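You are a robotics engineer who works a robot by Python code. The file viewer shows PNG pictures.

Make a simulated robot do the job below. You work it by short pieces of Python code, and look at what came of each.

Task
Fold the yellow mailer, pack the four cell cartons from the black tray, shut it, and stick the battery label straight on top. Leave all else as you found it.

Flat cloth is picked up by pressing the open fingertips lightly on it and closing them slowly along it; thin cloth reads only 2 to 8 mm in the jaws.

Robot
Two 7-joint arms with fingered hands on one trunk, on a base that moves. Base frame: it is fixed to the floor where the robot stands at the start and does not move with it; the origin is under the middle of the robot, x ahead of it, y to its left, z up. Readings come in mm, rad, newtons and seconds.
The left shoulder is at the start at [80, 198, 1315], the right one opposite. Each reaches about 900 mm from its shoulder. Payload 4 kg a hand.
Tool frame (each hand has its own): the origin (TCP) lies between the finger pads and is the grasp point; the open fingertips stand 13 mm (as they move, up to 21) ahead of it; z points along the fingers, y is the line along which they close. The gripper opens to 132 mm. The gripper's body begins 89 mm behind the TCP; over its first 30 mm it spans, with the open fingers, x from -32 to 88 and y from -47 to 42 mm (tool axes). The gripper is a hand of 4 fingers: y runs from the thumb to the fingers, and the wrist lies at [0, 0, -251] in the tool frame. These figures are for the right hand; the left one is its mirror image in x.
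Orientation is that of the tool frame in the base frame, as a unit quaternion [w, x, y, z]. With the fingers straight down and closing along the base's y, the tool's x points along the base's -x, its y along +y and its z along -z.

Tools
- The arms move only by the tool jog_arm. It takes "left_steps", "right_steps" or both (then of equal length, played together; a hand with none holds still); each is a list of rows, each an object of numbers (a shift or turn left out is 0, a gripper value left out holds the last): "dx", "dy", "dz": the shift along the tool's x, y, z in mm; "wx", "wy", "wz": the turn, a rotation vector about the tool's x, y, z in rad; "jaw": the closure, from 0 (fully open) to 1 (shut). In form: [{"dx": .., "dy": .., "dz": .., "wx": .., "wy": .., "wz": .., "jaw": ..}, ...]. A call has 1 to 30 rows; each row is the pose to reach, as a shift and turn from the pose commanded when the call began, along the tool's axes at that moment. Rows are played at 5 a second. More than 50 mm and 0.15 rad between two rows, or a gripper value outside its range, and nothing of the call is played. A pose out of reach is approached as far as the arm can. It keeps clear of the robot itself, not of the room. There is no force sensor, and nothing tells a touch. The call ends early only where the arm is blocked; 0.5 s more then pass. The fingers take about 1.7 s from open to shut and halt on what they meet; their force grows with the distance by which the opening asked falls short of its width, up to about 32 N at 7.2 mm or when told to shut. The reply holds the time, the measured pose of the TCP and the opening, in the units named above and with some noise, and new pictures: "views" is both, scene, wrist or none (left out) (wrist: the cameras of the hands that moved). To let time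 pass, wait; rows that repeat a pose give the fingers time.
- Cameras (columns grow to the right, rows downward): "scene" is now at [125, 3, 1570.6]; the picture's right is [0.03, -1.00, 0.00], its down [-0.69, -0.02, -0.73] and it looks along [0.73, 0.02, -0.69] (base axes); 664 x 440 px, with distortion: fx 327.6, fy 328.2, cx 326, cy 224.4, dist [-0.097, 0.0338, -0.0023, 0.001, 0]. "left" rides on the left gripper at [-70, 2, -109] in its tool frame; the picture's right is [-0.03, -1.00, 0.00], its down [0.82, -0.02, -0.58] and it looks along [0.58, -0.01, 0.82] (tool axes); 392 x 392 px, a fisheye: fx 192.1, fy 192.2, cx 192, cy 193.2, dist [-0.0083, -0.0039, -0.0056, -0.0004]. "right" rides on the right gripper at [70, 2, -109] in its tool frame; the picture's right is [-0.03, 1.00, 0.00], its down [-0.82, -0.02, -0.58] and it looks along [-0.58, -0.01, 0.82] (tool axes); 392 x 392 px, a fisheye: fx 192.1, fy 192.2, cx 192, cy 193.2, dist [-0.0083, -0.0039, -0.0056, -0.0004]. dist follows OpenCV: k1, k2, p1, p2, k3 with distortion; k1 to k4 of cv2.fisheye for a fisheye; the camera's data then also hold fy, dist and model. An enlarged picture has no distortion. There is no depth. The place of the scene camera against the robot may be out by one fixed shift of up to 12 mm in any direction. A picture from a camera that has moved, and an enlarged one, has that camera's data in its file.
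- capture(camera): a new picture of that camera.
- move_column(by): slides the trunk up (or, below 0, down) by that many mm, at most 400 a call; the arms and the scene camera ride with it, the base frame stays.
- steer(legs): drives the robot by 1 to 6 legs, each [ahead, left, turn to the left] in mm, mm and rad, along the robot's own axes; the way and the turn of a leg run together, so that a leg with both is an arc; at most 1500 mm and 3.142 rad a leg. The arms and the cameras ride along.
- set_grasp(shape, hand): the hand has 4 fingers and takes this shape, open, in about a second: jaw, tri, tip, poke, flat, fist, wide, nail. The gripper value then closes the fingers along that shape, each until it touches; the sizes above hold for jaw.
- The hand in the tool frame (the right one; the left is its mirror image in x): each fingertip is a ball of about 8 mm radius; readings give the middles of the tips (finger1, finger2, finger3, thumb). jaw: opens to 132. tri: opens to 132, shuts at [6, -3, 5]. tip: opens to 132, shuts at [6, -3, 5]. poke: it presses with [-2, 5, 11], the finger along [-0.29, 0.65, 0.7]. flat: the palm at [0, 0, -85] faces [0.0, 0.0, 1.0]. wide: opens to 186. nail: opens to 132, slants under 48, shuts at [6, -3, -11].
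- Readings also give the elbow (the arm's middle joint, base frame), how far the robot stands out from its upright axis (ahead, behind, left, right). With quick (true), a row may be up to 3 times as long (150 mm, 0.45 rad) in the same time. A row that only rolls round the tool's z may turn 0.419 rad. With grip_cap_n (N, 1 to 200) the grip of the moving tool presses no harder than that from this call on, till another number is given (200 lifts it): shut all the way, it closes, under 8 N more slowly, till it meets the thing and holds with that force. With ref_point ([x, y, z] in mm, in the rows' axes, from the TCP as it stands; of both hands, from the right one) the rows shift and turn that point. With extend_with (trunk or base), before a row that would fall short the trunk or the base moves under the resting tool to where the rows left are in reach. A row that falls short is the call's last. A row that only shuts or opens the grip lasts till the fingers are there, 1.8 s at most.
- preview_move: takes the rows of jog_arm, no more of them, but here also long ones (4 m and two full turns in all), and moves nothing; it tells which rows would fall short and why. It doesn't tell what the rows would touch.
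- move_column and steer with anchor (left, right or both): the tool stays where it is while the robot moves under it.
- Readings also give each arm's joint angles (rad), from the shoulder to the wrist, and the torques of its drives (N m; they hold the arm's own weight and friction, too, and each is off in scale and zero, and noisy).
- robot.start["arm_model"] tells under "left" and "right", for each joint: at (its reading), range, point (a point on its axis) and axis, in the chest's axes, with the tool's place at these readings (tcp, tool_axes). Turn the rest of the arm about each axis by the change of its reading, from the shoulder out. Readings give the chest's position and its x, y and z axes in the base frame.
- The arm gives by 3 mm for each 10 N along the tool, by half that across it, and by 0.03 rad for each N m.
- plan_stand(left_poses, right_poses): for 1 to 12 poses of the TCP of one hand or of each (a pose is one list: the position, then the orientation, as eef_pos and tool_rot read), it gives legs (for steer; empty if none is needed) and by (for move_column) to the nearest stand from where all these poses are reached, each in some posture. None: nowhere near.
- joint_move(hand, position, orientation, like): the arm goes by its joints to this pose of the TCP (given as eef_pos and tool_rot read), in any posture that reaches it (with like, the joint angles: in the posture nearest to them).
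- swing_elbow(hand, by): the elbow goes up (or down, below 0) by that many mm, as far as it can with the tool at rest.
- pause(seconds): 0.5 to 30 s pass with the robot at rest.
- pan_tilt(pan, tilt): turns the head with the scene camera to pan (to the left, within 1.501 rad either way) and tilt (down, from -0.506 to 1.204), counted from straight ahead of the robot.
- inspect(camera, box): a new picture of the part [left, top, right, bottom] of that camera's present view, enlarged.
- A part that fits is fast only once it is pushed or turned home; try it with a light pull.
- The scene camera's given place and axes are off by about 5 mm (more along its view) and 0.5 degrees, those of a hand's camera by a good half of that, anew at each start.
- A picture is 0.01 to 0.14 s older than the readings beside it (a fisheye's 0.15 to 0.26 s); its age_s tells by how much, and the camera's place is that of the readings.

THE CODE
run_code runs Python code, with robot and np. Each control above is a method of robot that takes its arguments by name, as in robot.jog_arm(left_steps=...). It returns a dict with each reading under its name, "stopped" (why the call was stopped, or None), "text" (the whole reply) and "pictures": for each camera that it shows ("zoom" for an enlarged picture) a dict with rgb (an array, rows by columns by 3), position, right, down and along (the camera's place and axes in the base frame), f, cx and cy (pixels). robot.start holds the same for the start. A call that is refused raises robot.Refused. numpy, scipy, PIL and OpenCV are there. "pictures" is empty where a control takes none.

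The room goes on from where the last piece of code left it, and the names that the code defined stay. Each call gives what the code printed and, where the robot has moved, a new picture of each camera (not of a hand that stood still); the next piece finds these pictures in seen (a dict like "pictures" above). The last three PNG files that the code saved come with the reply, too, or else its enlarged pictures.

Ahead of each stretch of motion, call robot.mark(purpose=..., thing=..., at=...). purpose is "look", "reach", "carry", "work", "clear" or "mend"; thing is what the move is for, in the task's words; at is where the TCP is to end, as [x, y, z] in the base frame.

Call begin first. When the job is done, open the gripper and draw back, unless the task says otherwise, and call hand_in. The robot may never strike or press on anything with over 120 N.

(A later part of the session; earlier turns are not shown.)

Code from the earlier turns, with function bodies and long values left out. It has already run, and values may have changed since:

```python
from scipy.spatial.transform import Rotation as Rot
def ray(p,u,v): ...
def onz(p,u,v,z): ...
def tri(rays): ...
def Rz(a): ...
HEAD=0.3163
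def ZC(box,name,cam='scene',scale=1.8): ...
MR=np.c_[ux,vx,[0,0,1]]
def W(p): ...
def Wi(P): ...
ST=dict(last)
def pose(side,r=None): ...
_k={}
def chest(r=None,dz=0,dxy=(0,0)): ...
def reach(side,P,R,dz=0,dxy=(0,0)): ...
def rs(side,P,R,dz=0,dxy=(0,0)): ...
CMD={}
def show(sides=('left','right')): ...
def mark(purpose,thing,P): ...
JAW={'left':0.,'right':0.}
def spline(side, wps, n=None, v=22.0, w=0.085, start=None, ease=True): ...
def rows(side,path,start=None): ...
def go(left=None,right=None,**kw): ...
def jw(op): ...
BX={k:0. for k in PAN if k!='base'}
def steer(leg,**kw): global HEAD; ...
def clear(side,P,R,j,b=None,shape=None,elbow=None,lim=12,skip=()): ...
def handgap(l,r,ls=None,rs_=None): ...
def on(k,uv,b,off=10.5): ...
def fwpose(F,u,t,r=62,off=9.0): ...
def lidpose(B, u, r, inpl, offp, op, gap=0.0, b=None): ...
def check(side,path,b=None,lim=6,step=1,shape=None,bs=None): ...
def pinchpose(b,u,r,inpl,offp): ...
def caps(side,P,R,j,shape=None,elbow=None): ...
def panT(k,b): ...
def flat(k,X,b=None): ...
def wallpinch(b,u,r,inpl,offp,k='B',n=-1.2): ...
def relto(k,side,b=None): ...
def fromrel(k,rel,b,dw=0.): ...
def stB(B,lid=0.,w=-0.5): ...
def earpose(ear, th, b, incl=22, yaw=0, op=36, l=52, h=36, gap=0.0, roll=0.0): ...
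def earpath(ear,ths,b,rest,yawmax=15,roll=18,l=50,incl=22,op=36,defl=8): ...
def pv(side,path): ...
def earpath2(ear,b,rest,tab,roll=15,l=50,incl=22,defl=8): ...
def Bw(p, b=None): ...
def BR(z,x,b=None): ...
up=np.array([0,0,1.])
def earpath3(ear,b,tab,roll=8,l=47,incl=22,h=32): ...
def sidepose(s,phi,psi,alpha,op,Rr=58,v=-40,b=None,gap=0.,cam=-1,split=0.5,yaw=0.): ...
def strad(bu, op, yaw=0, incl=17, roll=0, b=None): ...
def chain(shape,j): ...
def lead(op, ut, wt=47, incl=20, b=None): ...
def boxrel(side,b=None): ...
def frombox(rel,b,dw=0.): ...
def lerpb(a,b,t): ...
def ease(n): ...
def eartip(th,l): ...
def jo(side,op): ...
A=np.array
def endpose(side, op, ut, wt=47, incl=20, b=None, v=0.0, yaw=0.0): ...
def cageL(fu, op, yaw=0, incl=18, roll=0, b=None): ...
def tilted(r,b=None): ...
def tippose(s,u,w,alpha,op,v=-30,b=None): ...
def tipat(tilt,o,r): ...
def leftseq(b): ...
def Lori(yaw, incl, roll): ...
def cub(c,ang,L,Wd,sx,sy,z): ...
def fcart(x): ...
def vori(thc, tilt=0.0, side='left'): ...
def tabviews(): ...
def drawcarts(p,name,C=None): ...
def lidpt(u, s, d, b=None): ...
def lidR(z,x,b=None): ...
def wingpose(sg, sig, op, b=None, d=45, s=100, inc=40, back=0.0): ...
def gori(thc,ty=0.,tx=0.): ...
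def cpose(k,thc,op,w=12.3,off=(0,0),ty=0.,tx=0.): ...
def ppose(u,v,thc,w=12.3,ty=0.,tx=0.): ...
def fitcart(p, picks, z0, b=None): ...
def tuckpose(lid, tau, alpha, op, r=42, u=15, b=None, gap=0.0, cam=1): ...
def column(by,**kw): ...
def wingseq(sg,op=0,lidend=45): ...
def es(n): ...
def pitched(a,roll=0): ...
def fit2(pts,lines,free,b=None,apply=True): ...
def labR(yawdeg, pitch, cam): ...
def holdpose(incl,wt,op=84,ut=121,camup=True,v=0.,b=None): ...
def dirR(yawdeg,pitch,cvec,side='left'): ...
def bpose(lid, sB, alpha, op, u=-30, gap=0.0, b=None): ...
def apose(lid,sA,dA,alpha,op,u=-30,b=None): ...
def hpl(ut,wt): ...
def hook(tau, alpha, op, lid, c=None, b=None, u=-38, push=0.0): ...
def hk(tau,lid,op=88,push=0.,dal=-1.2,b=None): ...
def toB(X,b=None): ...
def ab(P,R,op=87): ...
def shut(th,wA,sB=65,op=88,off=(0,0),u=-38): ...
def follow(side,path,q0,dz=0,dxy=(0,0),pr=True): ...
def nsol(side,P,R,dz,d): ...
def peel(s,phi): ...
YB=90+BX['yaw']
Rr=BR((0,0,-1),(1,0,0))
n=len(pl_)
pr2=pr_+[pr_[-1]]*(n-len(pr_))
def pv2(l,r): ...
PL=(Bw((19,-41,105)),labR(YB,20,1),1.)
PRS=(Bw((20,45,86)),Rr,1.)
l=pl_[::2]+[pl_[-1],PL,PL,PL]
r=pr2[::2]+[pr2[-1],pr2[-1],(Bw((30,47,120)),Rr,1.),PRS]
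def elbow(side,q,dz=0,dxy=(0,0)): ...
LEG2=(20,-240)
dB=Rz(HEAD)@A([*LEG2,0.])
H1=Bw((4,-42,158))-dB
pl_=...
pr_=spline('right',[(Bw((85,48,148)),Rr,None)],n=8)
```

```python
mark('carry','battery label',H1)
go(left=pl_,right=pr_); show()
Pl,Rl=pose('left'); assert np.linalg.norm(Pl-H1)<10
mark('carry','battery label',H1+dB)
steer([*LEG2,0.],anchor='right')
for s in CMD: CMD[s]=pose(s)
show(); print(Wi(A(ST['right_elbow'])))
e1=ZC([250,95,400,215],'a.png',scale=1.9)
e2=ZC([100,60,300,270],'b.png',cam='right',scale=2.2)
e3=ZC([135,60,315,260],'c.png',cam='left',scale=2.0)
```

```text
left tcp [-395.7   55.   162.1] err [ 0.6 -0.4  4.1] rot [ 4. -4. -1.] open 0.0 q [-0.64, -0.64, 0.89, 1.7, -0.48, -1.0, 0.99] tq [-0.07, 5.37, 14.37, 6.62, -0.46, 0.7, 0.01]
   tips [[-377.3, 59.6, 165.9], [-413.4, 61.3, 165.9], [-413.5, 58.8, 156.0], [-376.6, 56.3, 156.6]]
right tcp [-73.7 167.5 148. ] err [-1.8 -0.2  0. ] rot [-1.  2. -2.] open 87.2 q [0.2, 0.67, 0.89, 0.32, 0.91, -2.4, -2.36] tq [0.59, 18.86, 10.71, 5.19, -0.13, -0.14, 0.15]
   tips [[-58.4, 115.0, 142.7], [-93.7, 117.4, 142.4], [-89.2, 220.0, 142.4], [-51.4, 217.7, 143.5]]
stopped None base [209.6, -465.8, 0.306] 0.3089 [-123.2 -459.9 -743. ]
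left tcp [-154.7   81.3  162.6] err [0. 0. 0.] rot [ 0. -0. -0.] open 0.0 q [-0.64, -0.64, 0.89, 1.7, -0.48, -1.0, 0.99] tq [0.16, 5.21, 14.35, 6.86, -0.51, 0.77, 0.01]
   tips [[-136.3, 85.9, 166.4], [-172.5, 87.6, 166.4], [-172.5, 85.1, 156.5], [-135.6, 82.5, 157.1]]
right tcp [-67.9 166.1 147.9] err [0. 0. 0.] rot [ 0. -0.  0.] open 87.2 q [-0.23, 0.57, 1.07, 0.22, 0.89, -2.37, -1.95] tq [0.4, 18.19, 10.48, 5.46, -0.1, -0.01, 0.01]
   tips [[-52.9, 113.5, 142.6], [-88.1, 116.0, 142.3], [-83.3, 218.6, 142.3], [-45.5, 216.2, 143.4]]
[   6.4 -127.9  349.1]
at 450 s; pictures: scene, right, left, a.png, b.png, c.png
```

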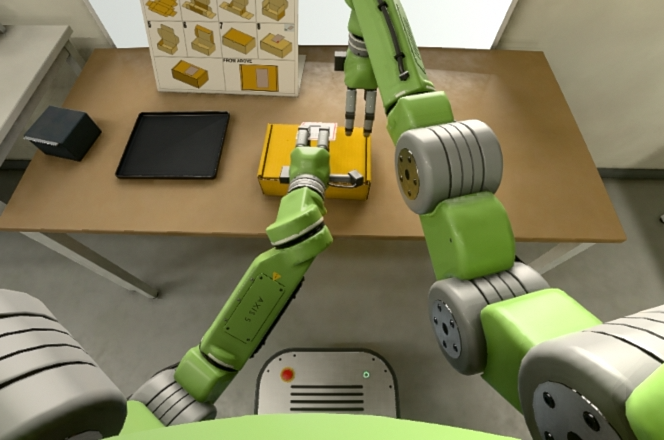

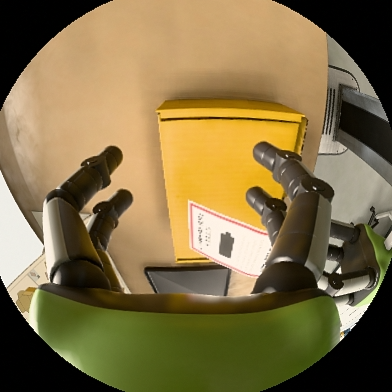

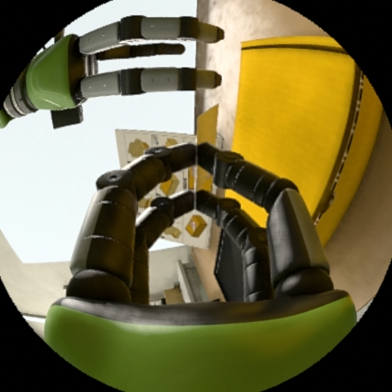

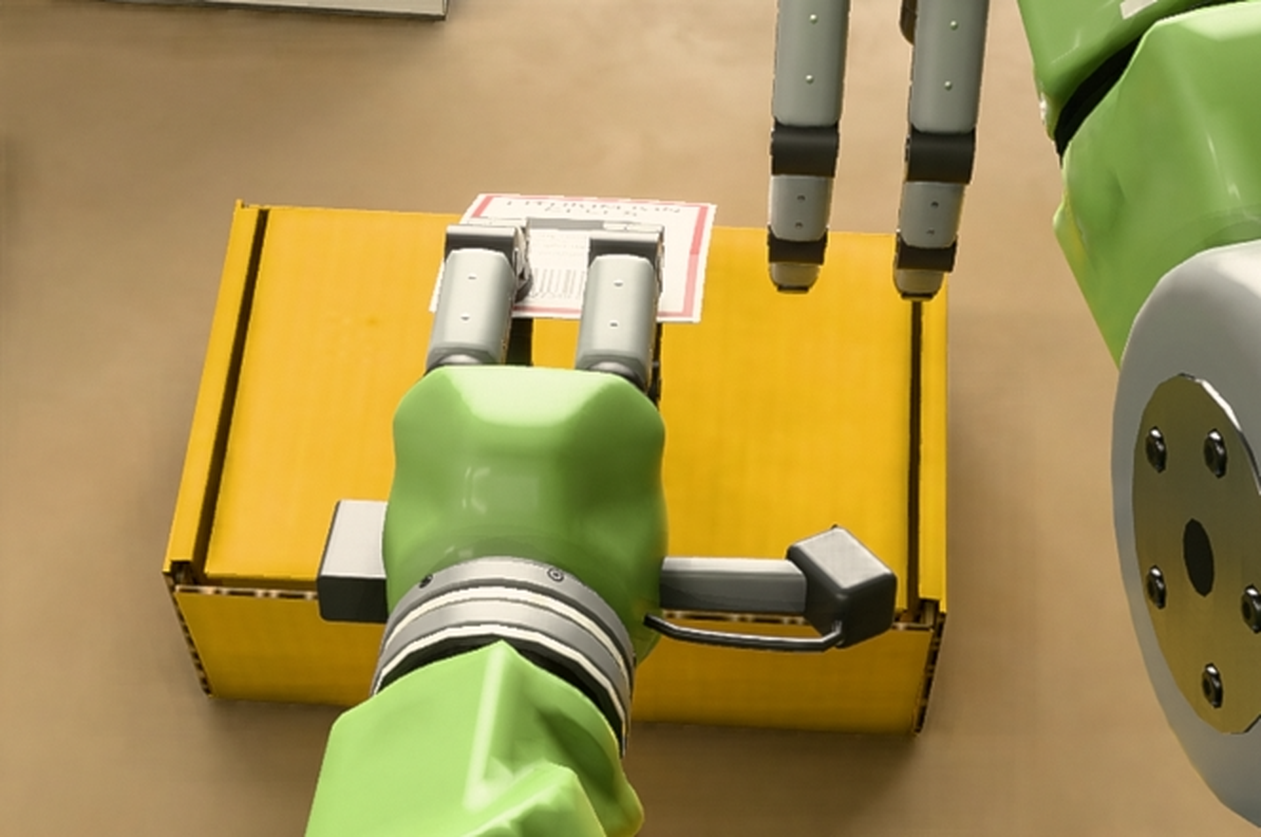

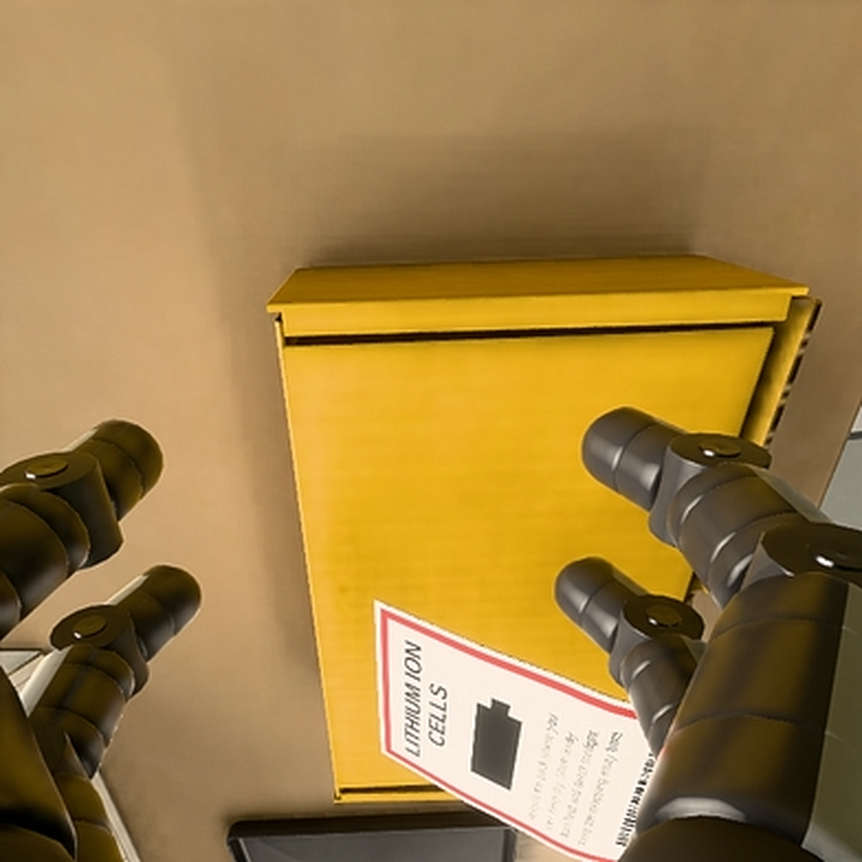

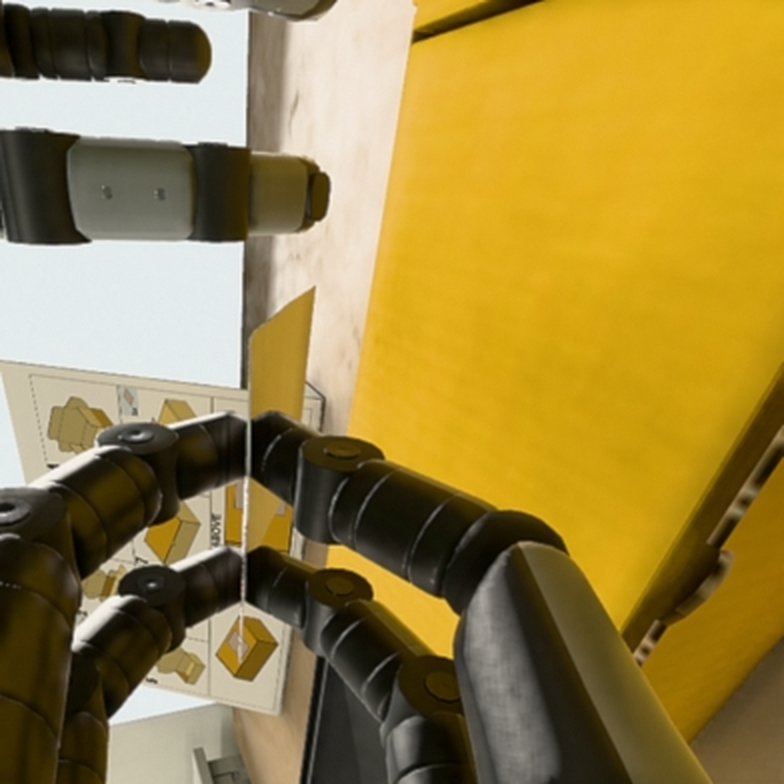

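```python
P,R=pose('left')
for k,rl in [('lab FR',[(e1,716,204),(e2,374,601),(e3,315,286)]),('lab FR sr',[(e1,716,204),(e2,374,601)]),('lab FL',[(e1,479,194),(e2,382,755)]),('lid BL',[(e1,268,209),(e2,338,787)]),('lid FR',[(e1,905,607),(e2,773,327)]),('lid BR',[(e2,286,347),(e3,413,42)])]:
    X,e=tri([ray(*r) for r in rl]); print(k,toB(X).round(1),e,((X-P)@R).round(1))
# near corners on the pinch plane
for px in [(699,322),(430,310)]:
    o,d=ray(e1,*px); t=((P-o)@R[:,1])/(d@R[:,1]); X=o+t*d; print('near',toB(X).round(1),((X-P)@R).round(1))
for px,z in [((268,209),72.4),((206,573),67.8),((905,607),68)]: print('lid scene',toB(onz(e1,*px,743+z)).round(1))
print(toB(P).round(1),(panT('base',BX)[0].T@MR.T@R).round(3).tolist(), [round(float(x),4) for x in (panT('base',BX)[0].T@MR.T@R)[:,0]])
```

```text
lab FR [ 44.   48.  112.4] [0.5, 1.8, 2.0] [-37.5 -23.8 100.5]
lab FR sr [ 43.1  47.9 113. ] [0.9, 0.9] [-36.5 -23.3 100.3]
lab FL [-32.9  47.8 112.8] [0.9, 0.9] [ 39.4 -23.2 100. ]
lid BL [-110.4   73.9   73.1] [0.2, 0.2] [117.2 -54.  135.7]
lid FR [110.2 -74.8  70.7] [0.5, 0.5] [-103.7  -97.7   -6. ]
lid BR [112.7  71.6  75.6] [2.5, 2.5] [-106.   -53.   133.5]
near [ 42.3 -46.6 164. ] [-36.1  -0.   -4.5]
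near [-33.5 -46.8 163.8] [39.7 -0.  -4.9]
lid scene [-110.5   74.3   72.4]
lid scene [-109.9  -73.9   67.8]
lid scene [110.  -72.8  68. ]
[  6.2 -42.2 162.6] [[-1.0, -0.004, 0.003], [0.002, 0.273, 0.962], [-0.004, 0.962, -0.273]] [-1.0, 0.0017, -0.0043]
at 450 s; pictures: none, as the robot has not moved
```

```python
P,R=CMD['left']; Rq=Rz(np.radians(0.3))
def pit(R,d): return Rot.from_rotvec(R[:,0]*np.radians(d)).as_matrix()@R
Rl=Rq@R; 
if pit(Rl,4)[2,2]>Rl[2,2]: pit_=lambda R,d: pit(R,-d)
else: pit_=pit
PLW=Bw((21.8,-40,108))
pl_=spline('left',[(Bw((20,-33.5,134)),Rl,1.),(Bw((21.8,-33.3,122)),Rl,1.),(Bw((21.8,-37.2,114)),pit_(Rl,2),1.),(PLW,pit_(Rl,4),1.)],n=12)
pr_=spline('right',[(Bw((62,48,138)),Rr,jw(45)),(Bw((22,46,112)),Rr,1.0)],n=10); pr_=[(*CMD['right'],JAW['right'])]*4+pr_
pl2=pl_+[pl_[-1]]*2
print(pv2(pl2,pr_),min(handgap(a,b) for a,b in zip(pl2,pr_))); check('left',pl_[-2:],lim=8)
print(np.degrees(np.arcsin(-pl_[-1][1][2,2])))
mark('carry','battery label',PLW)
go(left=pl_,right=pr_); show()
e1=ZC([250,95,400,215],'a.png',scale=1.9)
e2=ZC([100,20,320,270],'b.png',cam='right',scale=2.2)
e3=ZC([135,60,315,260],'c.png',cam='left',scale=2.0)
```

```text
every row is in reach
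 (21, 'tip+', 'mid+')
   left 0 {'F:mid-': 7}
   left 1 {'F:mid-': 6}
19.832609981199266
left tcp [-138.6   83.8  108.1] err [0.5 1.1 0.1] rot [-1. -6. -5.] open 0.0 q [-0.67, -0.59, 0.84, 1.58, -0.52, -0.99, 1.08] tq [-0.25, 5.67, 14.48, 6.81, -0.47, 0.65, -0.01]
   tips [[-120.2, 88.7, 111.7], [-156.3, 90.4, 111.4], [-156.4, 87.2, 101.7], [-119.4, 84.7, 102.6]]
right tcp [-135.2  170.   112.7] err [-0.2  1.3  0.7] rot [-1.  2. -5.] open 0.2 q [-0.34, 0.68, 0.83, 0.28, 0.8, -2.23, -1.93] tq [0.68, 19.13, 10.87, 5.53, -0.09, -0.13, 0.08]
   tips [[-118.1, 163.8, 107.6], [-153.3, 167.0, 107.7], [-153.7, 176.1, 107.9], [-116.1, 173.2, 107.8]]
at 454 s; pictures: scene, right, left, a.png, b.png, c.png
```

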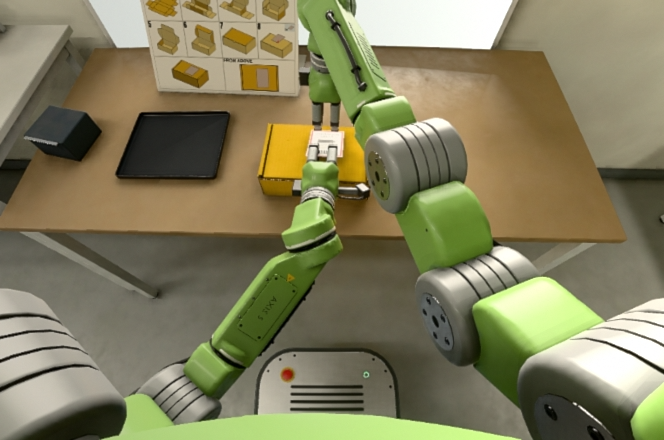

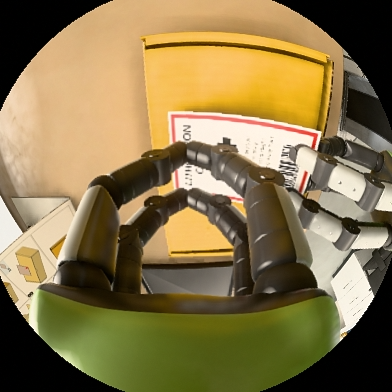

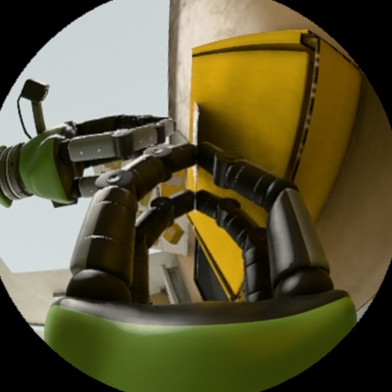

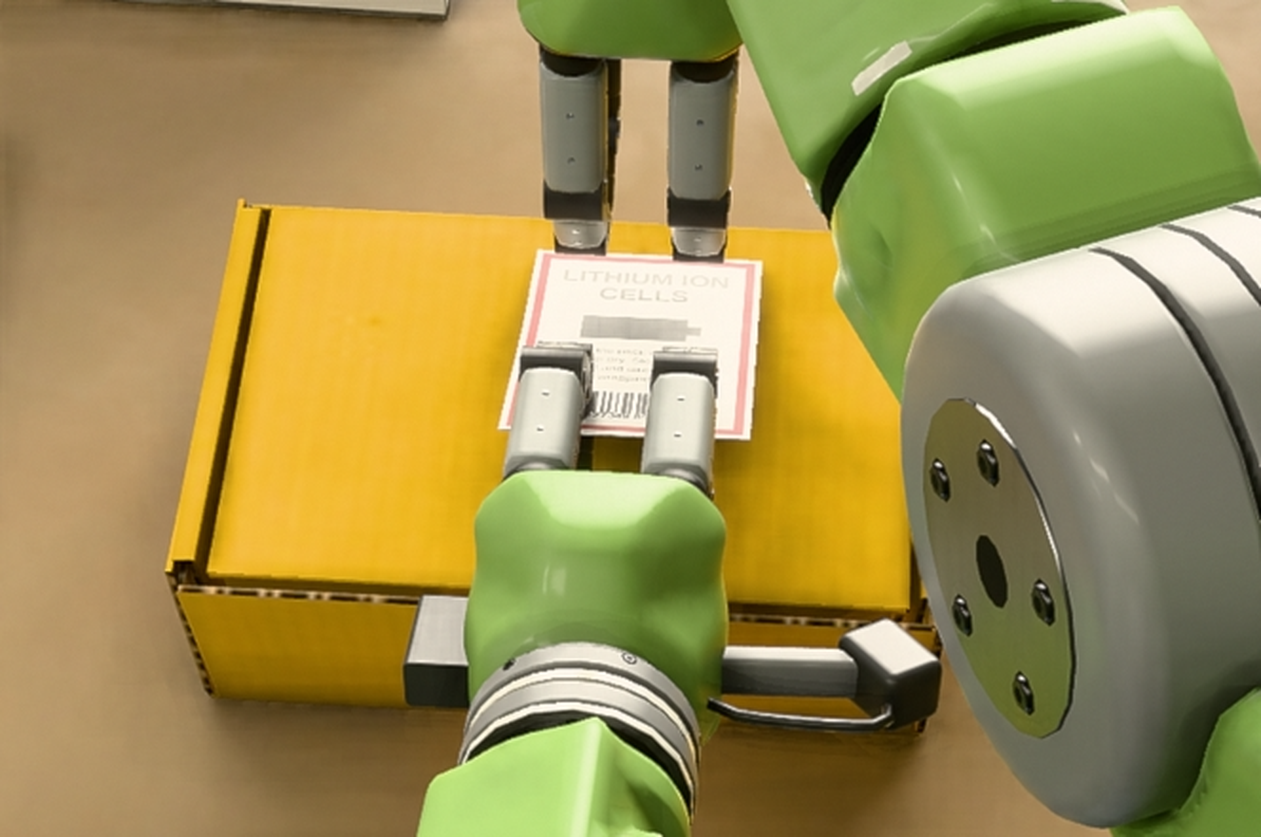

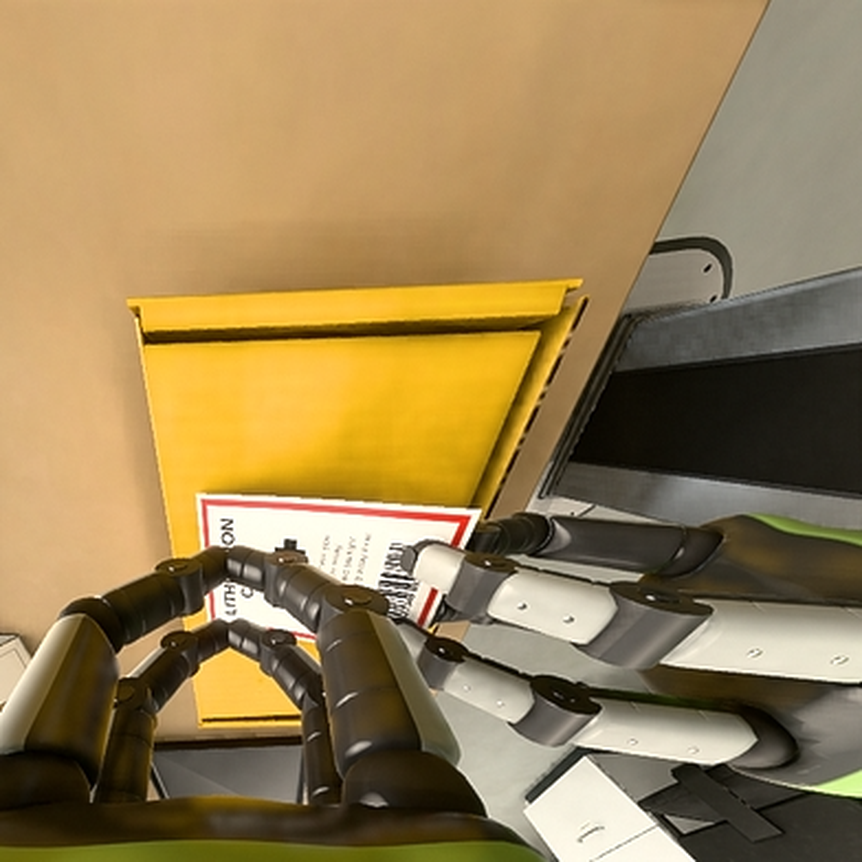

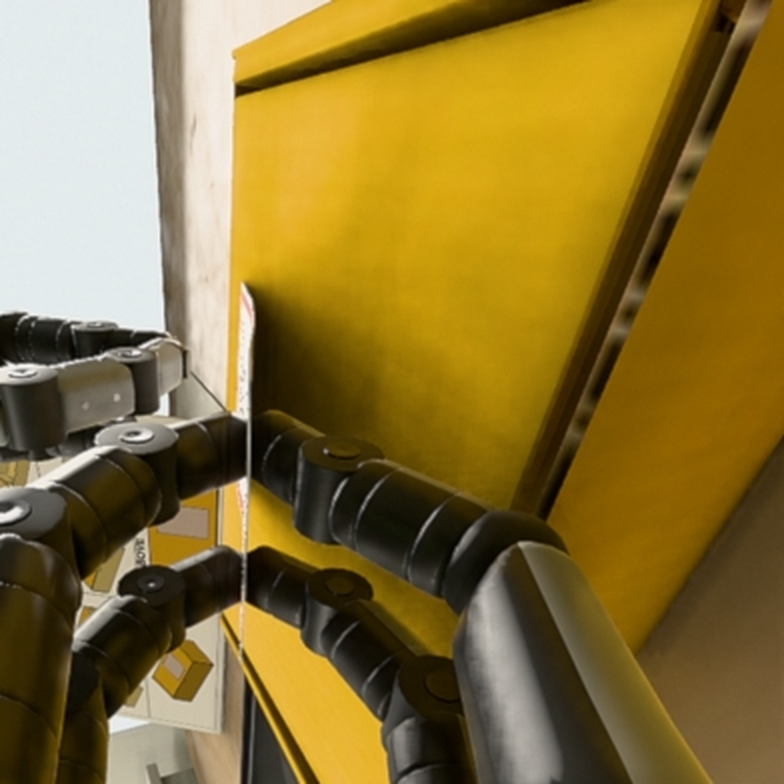

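```python
P,R=pose('left')
for k,rl in [('lab FR',[(e1,762,261),(e2,197,492)]),('lab NR',[(e1,750,439),(e2,481,509)]),('lid FR',[(e1,905,607),(e2,539,331)])]:
    X,e=tri([ray(*r) for r in rl]); print(k,toB(X).round(1),e,((X-P)@R).round(1))
for px,z in [((538,250),72.4),((762,261),72.4),((498,429),110),((750,439),110),((268,209),72.8),((206,573),67.8),((905,607),68),((830,231),72.8)]: print('scene',px,toB(onz(e1,*px,743+z)).round(1))
print(toB(onz(e2,145,346,743+72.8)).round(1),toB(onz(e2,197,492,743+72.4)).round(1))
```

```text
lab FR [59.8 60.9 72.4] [1.2, 1.2] [-37.1  -0.  106.2]
lab NR [ 58.7 -46.9 113.4] [1.1, 1.1] [-36.6   1.9  -9.1]
lid FR [110.8 -74.   70. ] [1.9, 1.9] [-88.2 -48.6 -19.7]
scene (538, 250) [-17.3  61.5  72.4]
scene (762, 261) [58.7 61.4 72.4]
scene (498, 429) [-18.6 -45.  110. ]
scene (750, 439) [ 57.7 -43.9 110. ]
scene (268, 209) [-111.2   73.6   72.8]
scene (206, 573) [-110.7  -74.1   67.8]
scene (905, 607) [109.1 -72.9  68. ]
scene (830, 231) [81.2 75.9 72.8]
[112.5  74.8  72.8] [61.  60.6 72.4]
at 454 s; pictures: none, as the robot has not moved
```

```python
P,R=CMD['left']
pl_=spline('left',[(P+MR@A([-0.3,-2.8,0]),Rz(np.radians(0.55))@R,1.)],n=2)
pr_=spline('right',[(Bw((20.5,46,84.5)),Rr,1.0)],n=7)
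tq0=A(ST['right_joint torques'])
mark('work','battery label: press its far end on',pr_[-1][0])
go(left=pl_,right=pr_); show(); print(A(ST['right_joint torques'])-tq0)
e1=ZC([280,105,380,185],'a.png',scale=1.9)
e2=ZC([140,60,340,240],'b.png',cam='right',scale=2.2)
e3=ZC([140,70,250,200],'c.png',cam='left',scale=2.0)
```

```text
left tcp [-139.5   80.5  106.8] err [-0.1  0.5 -1.2] rot [-3. -6. -6.] open 0.0 q [-0.68, -0.59, 0.84, 1.59, -0.53, -1.0, 1.1] tq [-0.03, 6.11, 14.56, 6.77, -0.52, 0.88, -0.02]
   tips [[-121.1, 85.4, 110.3], [-157.3, 86.9, 110.1], [-157.3, 83.7, 100.4], [-120.3, 81.5, 101.3]]
right tcp [-135.8  168.7   86.7] err [ 0.7 -0.   2.2] rot [-1.  2. -5.] open 0.2 q [-0.34, 0.66, 0.78, 0.31, 0.76, -2.17, -1.97] tq [0.46, 18.41, 9.34, 4.94, -0.18, 0.11, 0.07]
   tips [[-118.7, 162.5, 81.6], [-153.9, 165.7, 81.7], [-154.3, 174.8, 81.9], [-116.7, 171.9, 81.8]]
[-0.2 -0.7 -1.5 -0.6 -0.1  0.2 -0. ]
at 455 s; pictures: scene, right, left, a.png, b.png, c.png
```

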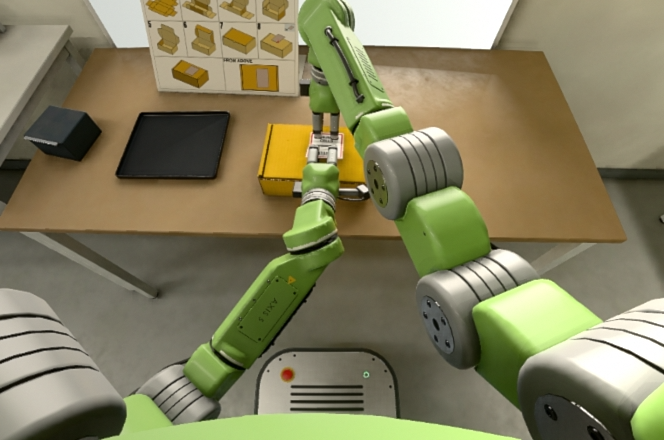

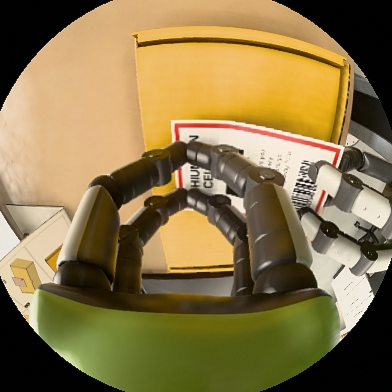

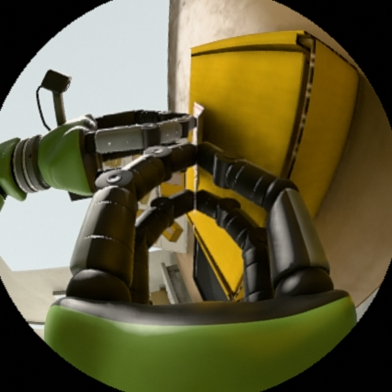

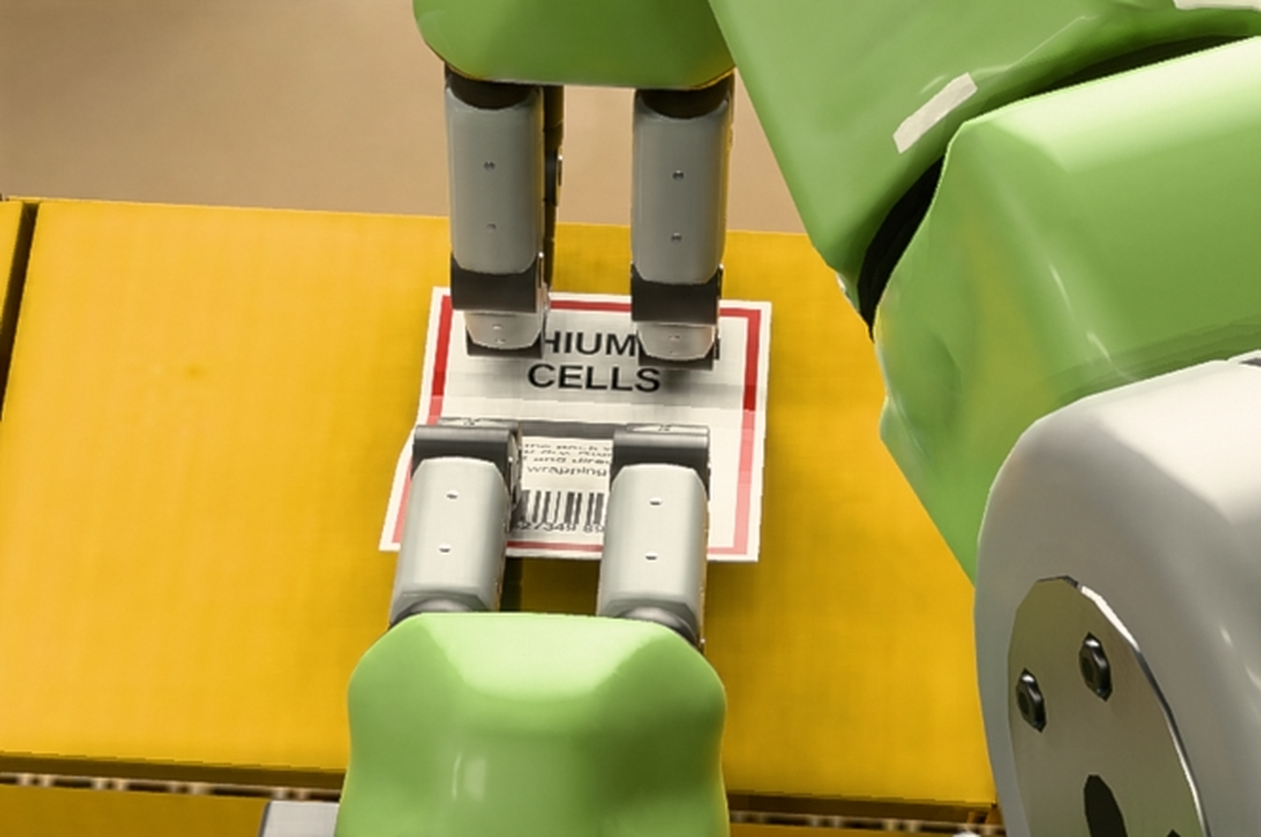

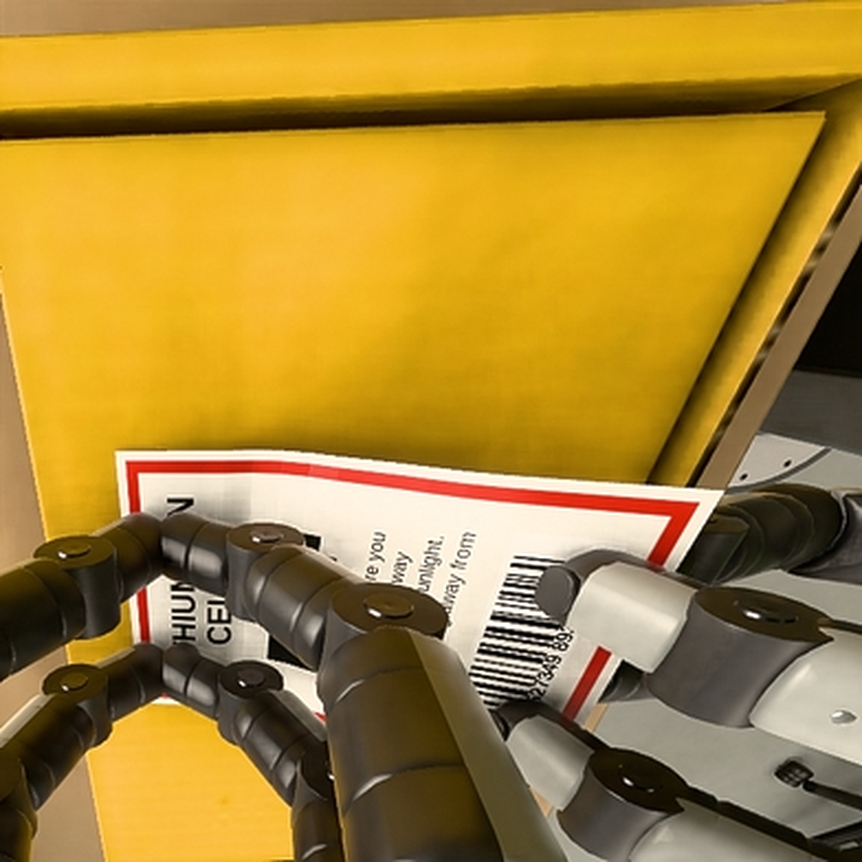

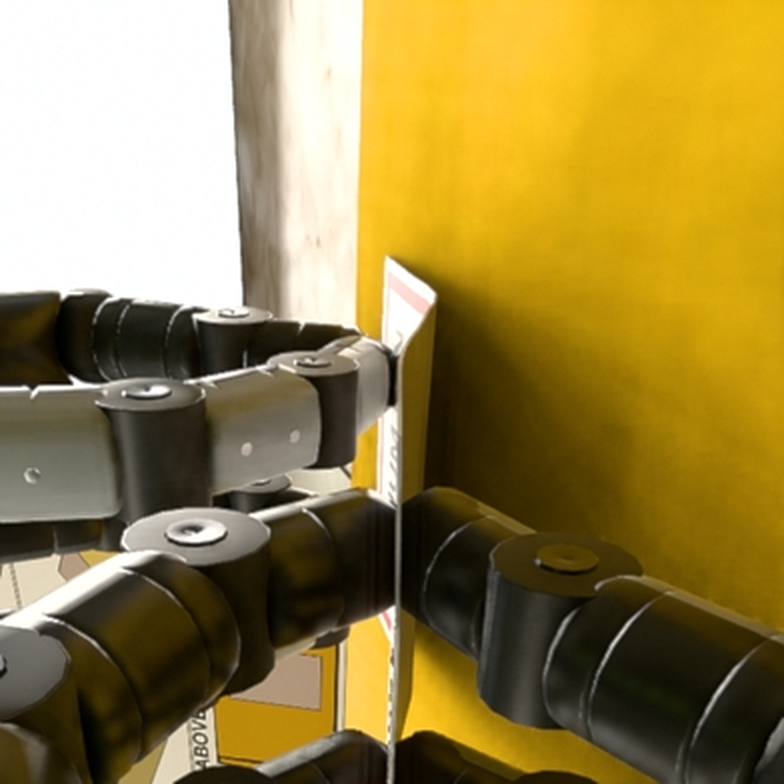

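```python
g=lambda p,px,z: toB(onz(p,*px,743+z)).round(1)
fl,fr=g(e1,(433,287),72.4),g(e1,(771,302),72.4); bl,br=g(e1,(39,201),72.8),g(e1,(805,234),72.8)
print(fl,fr,bl,br,np.degrees(np.arctan2(*(fr-fl)[1::-1])),np.degrees(np.arctan2(*(br-bl)[1::-1])))
for a_,b_ in [((771,302),(116,451)),((757,561),(724,490)),((995,806),(825,112))]:
    X,e=tri([ray(e1,*a_),ray(e2,*b_)]); print(toB(X).round(1),e)
a1,a2=g(e2,(116,451),72.4),g(e2,(278,450),71.6); b1,b2=g(e2,(1,141),72.6),g(e2,(825,112),68); print(a1,a2,b1,b2)
```

```text
[-18.1  54.9  72.4] [58.  55.4 72.4] [-110.1   74.4   72.8] [64.8 75.6 72.8] 0.3764451712859594 0.39310381123591653
[57.7 55.6 72.4] [0.4, 0.4]
[ 57.8 -48.6 112.1] [0.1, 0.1]
[109.8 -74.   67.8] [0.5, 0.5]
[57.3 55.7 72.4] [56.2 18.2 71.6] [109.1  70.6  72.6] [109.2 -73.8  68. ]
at 455 s; pictures: none, as the robot has not moved
```

```python
P,R=CMD['left']; bv=Bw((0,1,0))-Bw((0,0,0)); bu=Bw((1,0,0))-Bw((0,0,0))
rel=[(P+up*2,R,jw(8)),(P+up*4,R,jw(14)),(P+up*4,R,jw(14))]
RET=Bw((-95,-135,150))
out=spline('left',[(P+up*5-bv*30,R,jw(16)),(P+up*14-bv*62-bu*12,R,jw(30)),(RET,labR(YB-6,24,1),jw(100))],n=12,start=rel[-1])
pl_=rel+out
print(pv('left',pl_)); check('left',pl_,lim=5)
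mark('clear','battery label: let go of its near end',RET)
go(left=pl_); show()
e1=ZC([280,105,380,195],'a.png',scale=1.9)
e2=ZC([140,60,340,240],'b.png',cam='right',scale=2.2)
e3=ZC([110,0,310,200],'c.png',cam='left',scale=2.0)
```

```text
every row is in reach
left tcp [-259.1   -9.2  148.4] err [ 0.9 -2.3 -1.6] rot [-0.  1. -1.] open 93.6 q [-0.22, -1.14, 0.94, 2.07, 0.16, -0.83, 0.28] tq [-0.96, -0.24, 10.02, 6.42, -0.09, 1.31, 0.06]
   tips [[-236.8, 15.9, 197.0], [-272.7, 21.2, 197.2], [-279.5, -23.9, 94.0], [-242.7, -31.2, 92.8]]
right tcp [-136.1  168.3   85.8] err [ 0.3 -0.5  1.3] rot [-1.  2. -5.] open 0.2 q [-0.34, 0.66, 0.78, 0.3, 0.76, -2.17, -1.97] tq [-0.08, 18.33, 9.29, 4.93, 0.01, 0.01, 0.08]
   tips [[-119.0, 162.1, 80.7], [-154.3, 165.3, 80.8], [-154.6, 174.4, 81.0], [-116.9, 172.6, 81.5]]
at 461 s; pictures: scene, left, a.png, b.png, c.png
```

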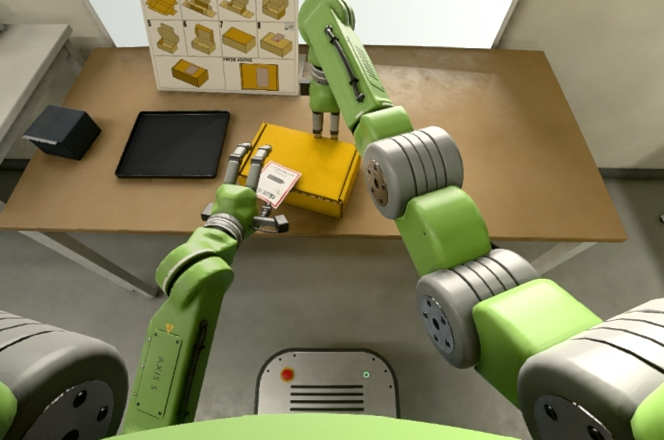

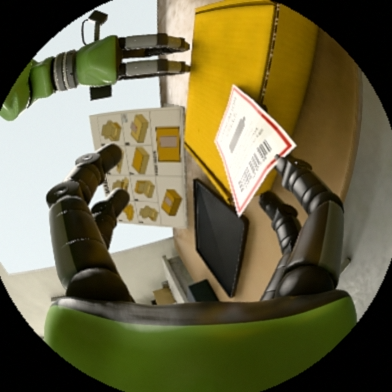

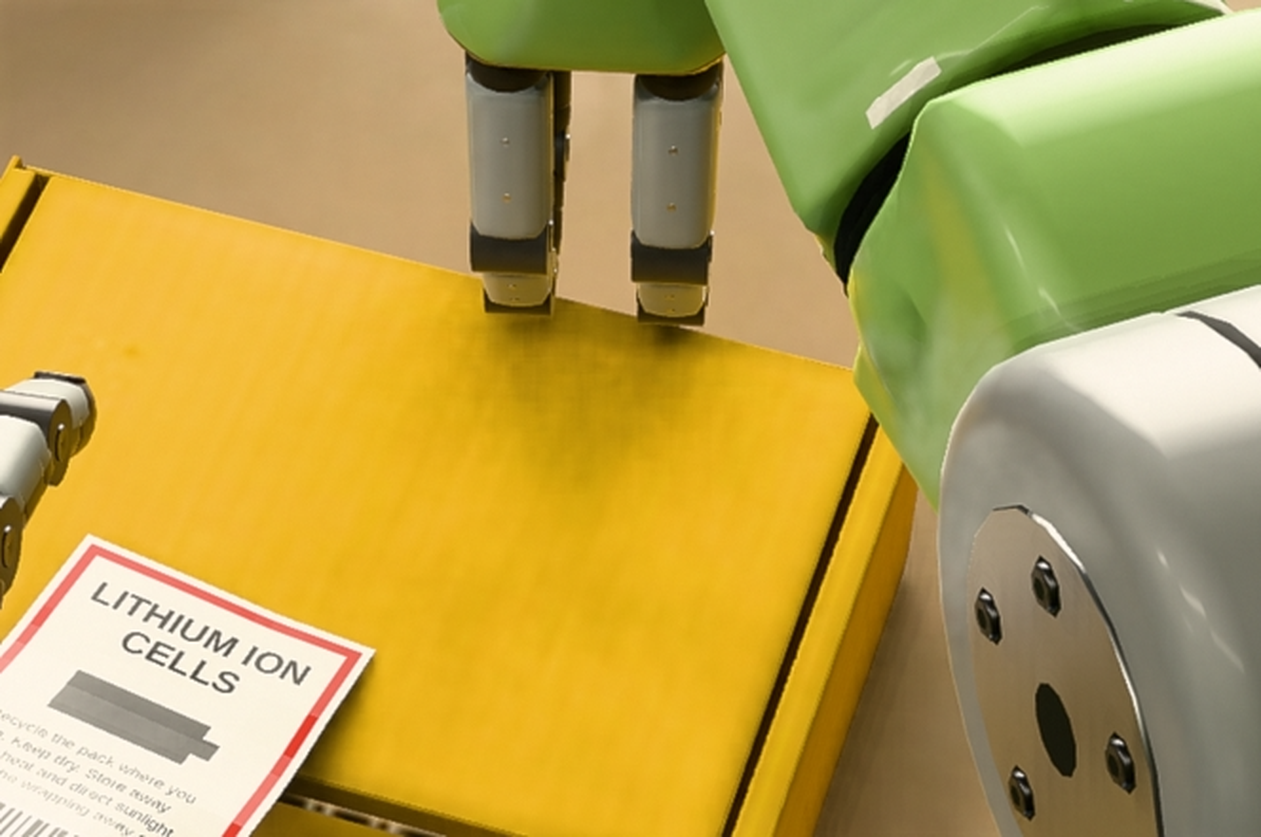

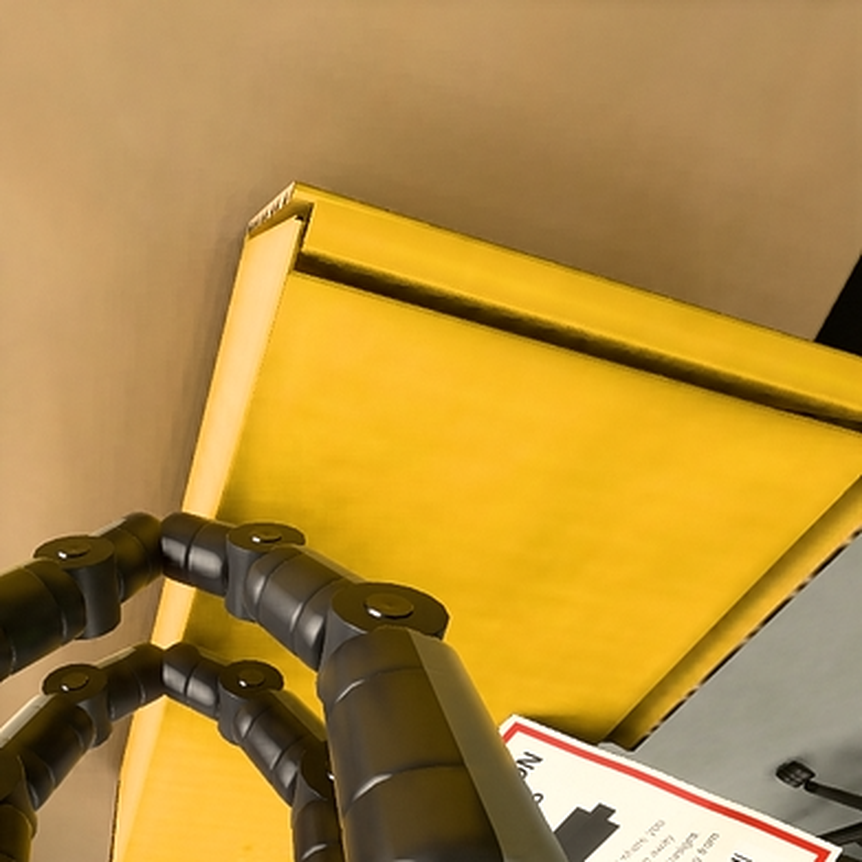

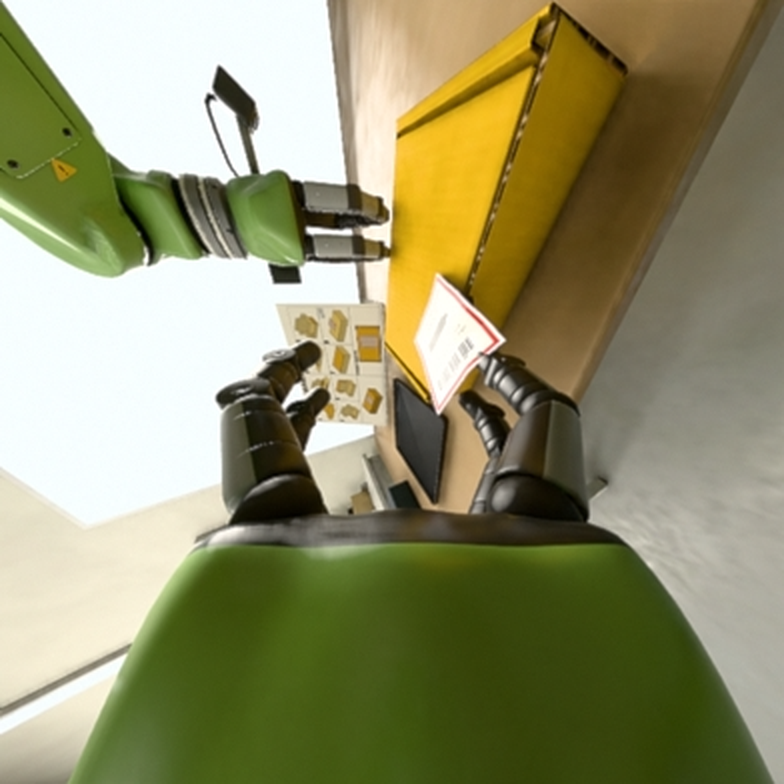

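```python
f1=ZC([225,130,325,235],'a.png',scale=2.0)
f2=ZC([200,75,330,225],'b.png',cam='left',scale=2.2)
f3=ZC([225,170,392,330],'c.png',cam='right',scale=2.2)
```

```text
at 461 s; pictures: a.png, b.png, c.png
```

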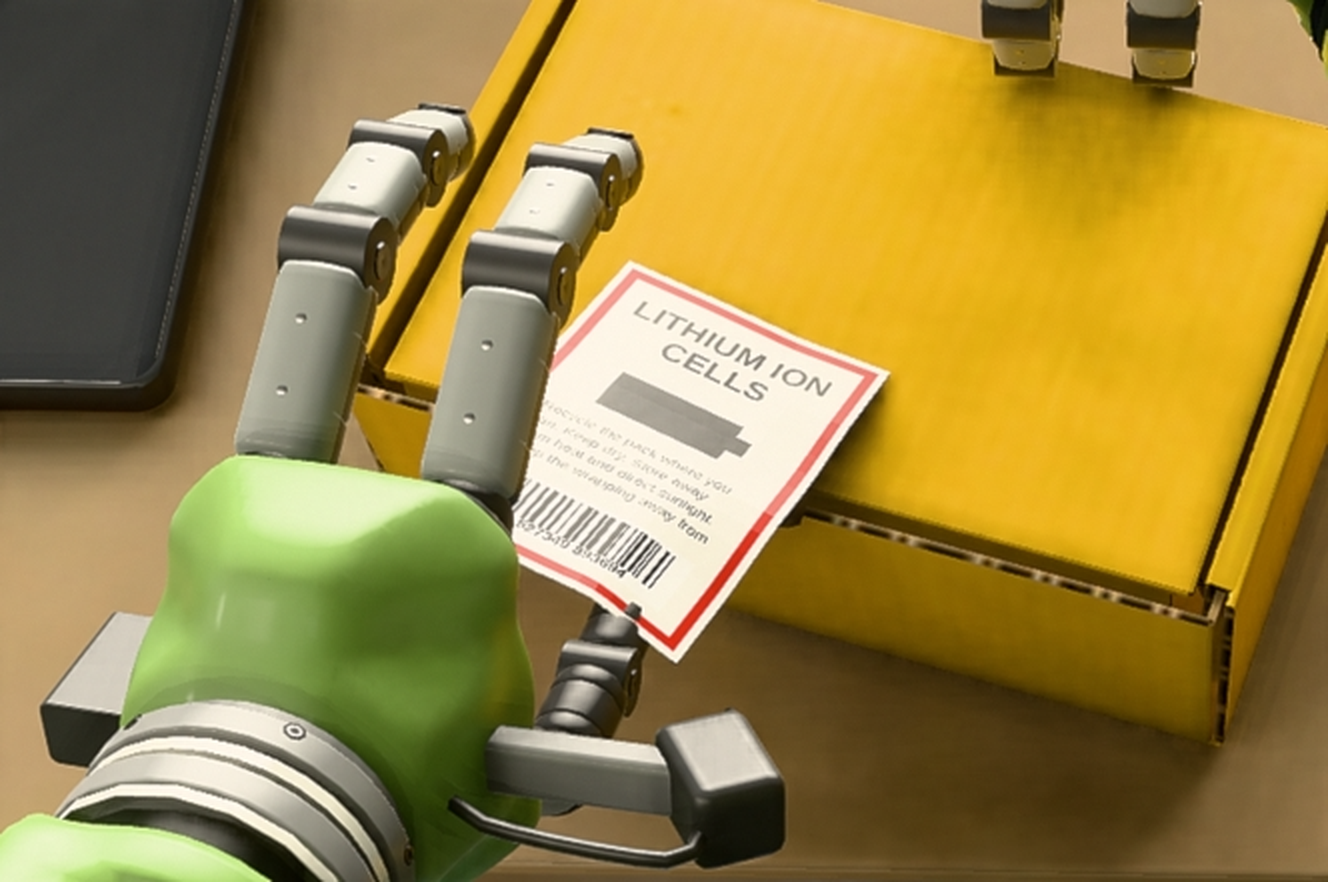

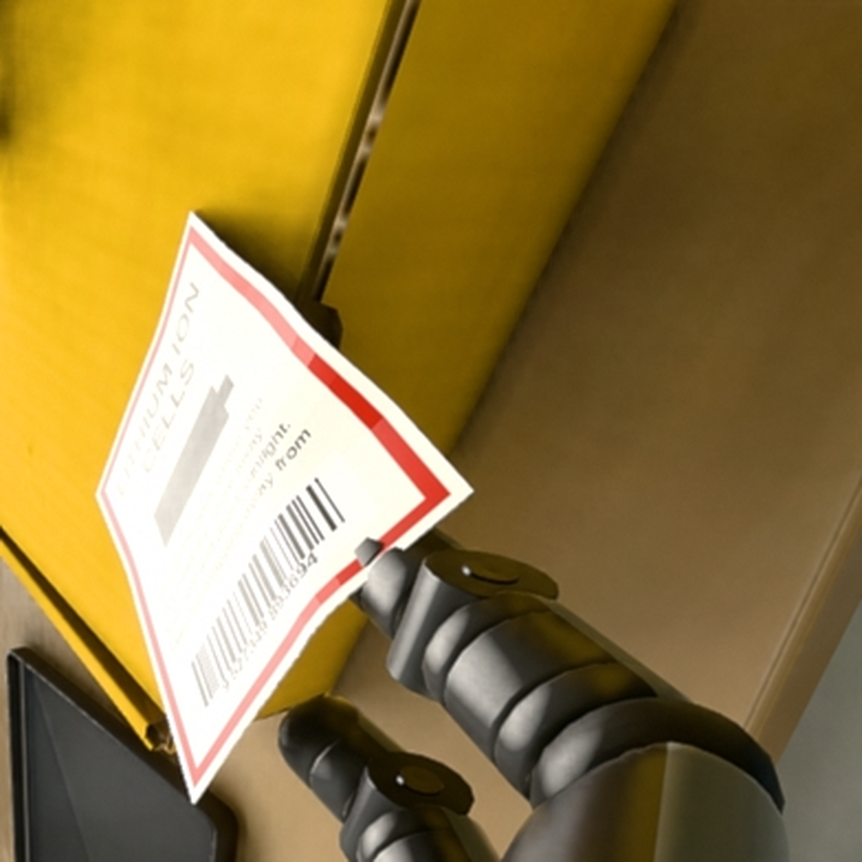

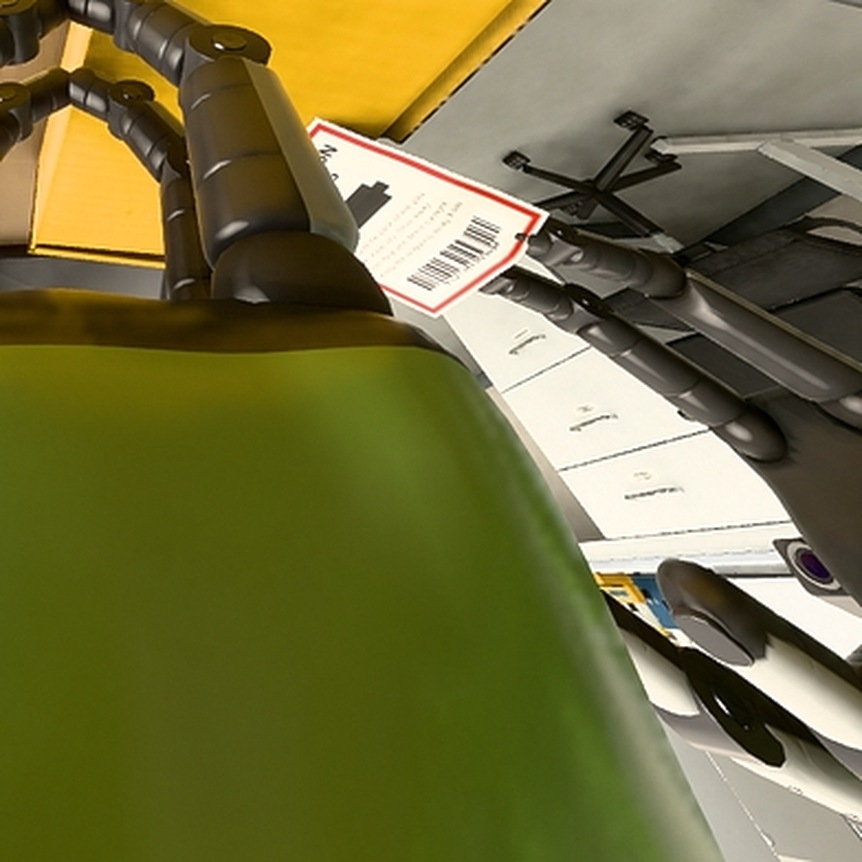

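```python
g1=ZC([258,142,306,190],'a.png',cam='left',scale=2.2)
g2=ZC([258,190,292,216],'b.png',scale=1.6)
g3=ZC([312,196,356,236],'c.png',cam='right',scale=2.0)
print(ST['left_fingertips'],ST['right_fingertips'])
```

```text
[[-18.3, 55.9, 5.9], [18.0, 55.9, 5.7], [17.9, -56.9, 6.0], [-19.6, -58.6, 5.0]] [[17.4, 5.3, 5.1], [-18.0, 3.9, 5.0], [-18.8, -5.2, 4.8], [19.0, -5.3, 4.3]]
at 461 s; pictures: a.png, b.png, c.png
```

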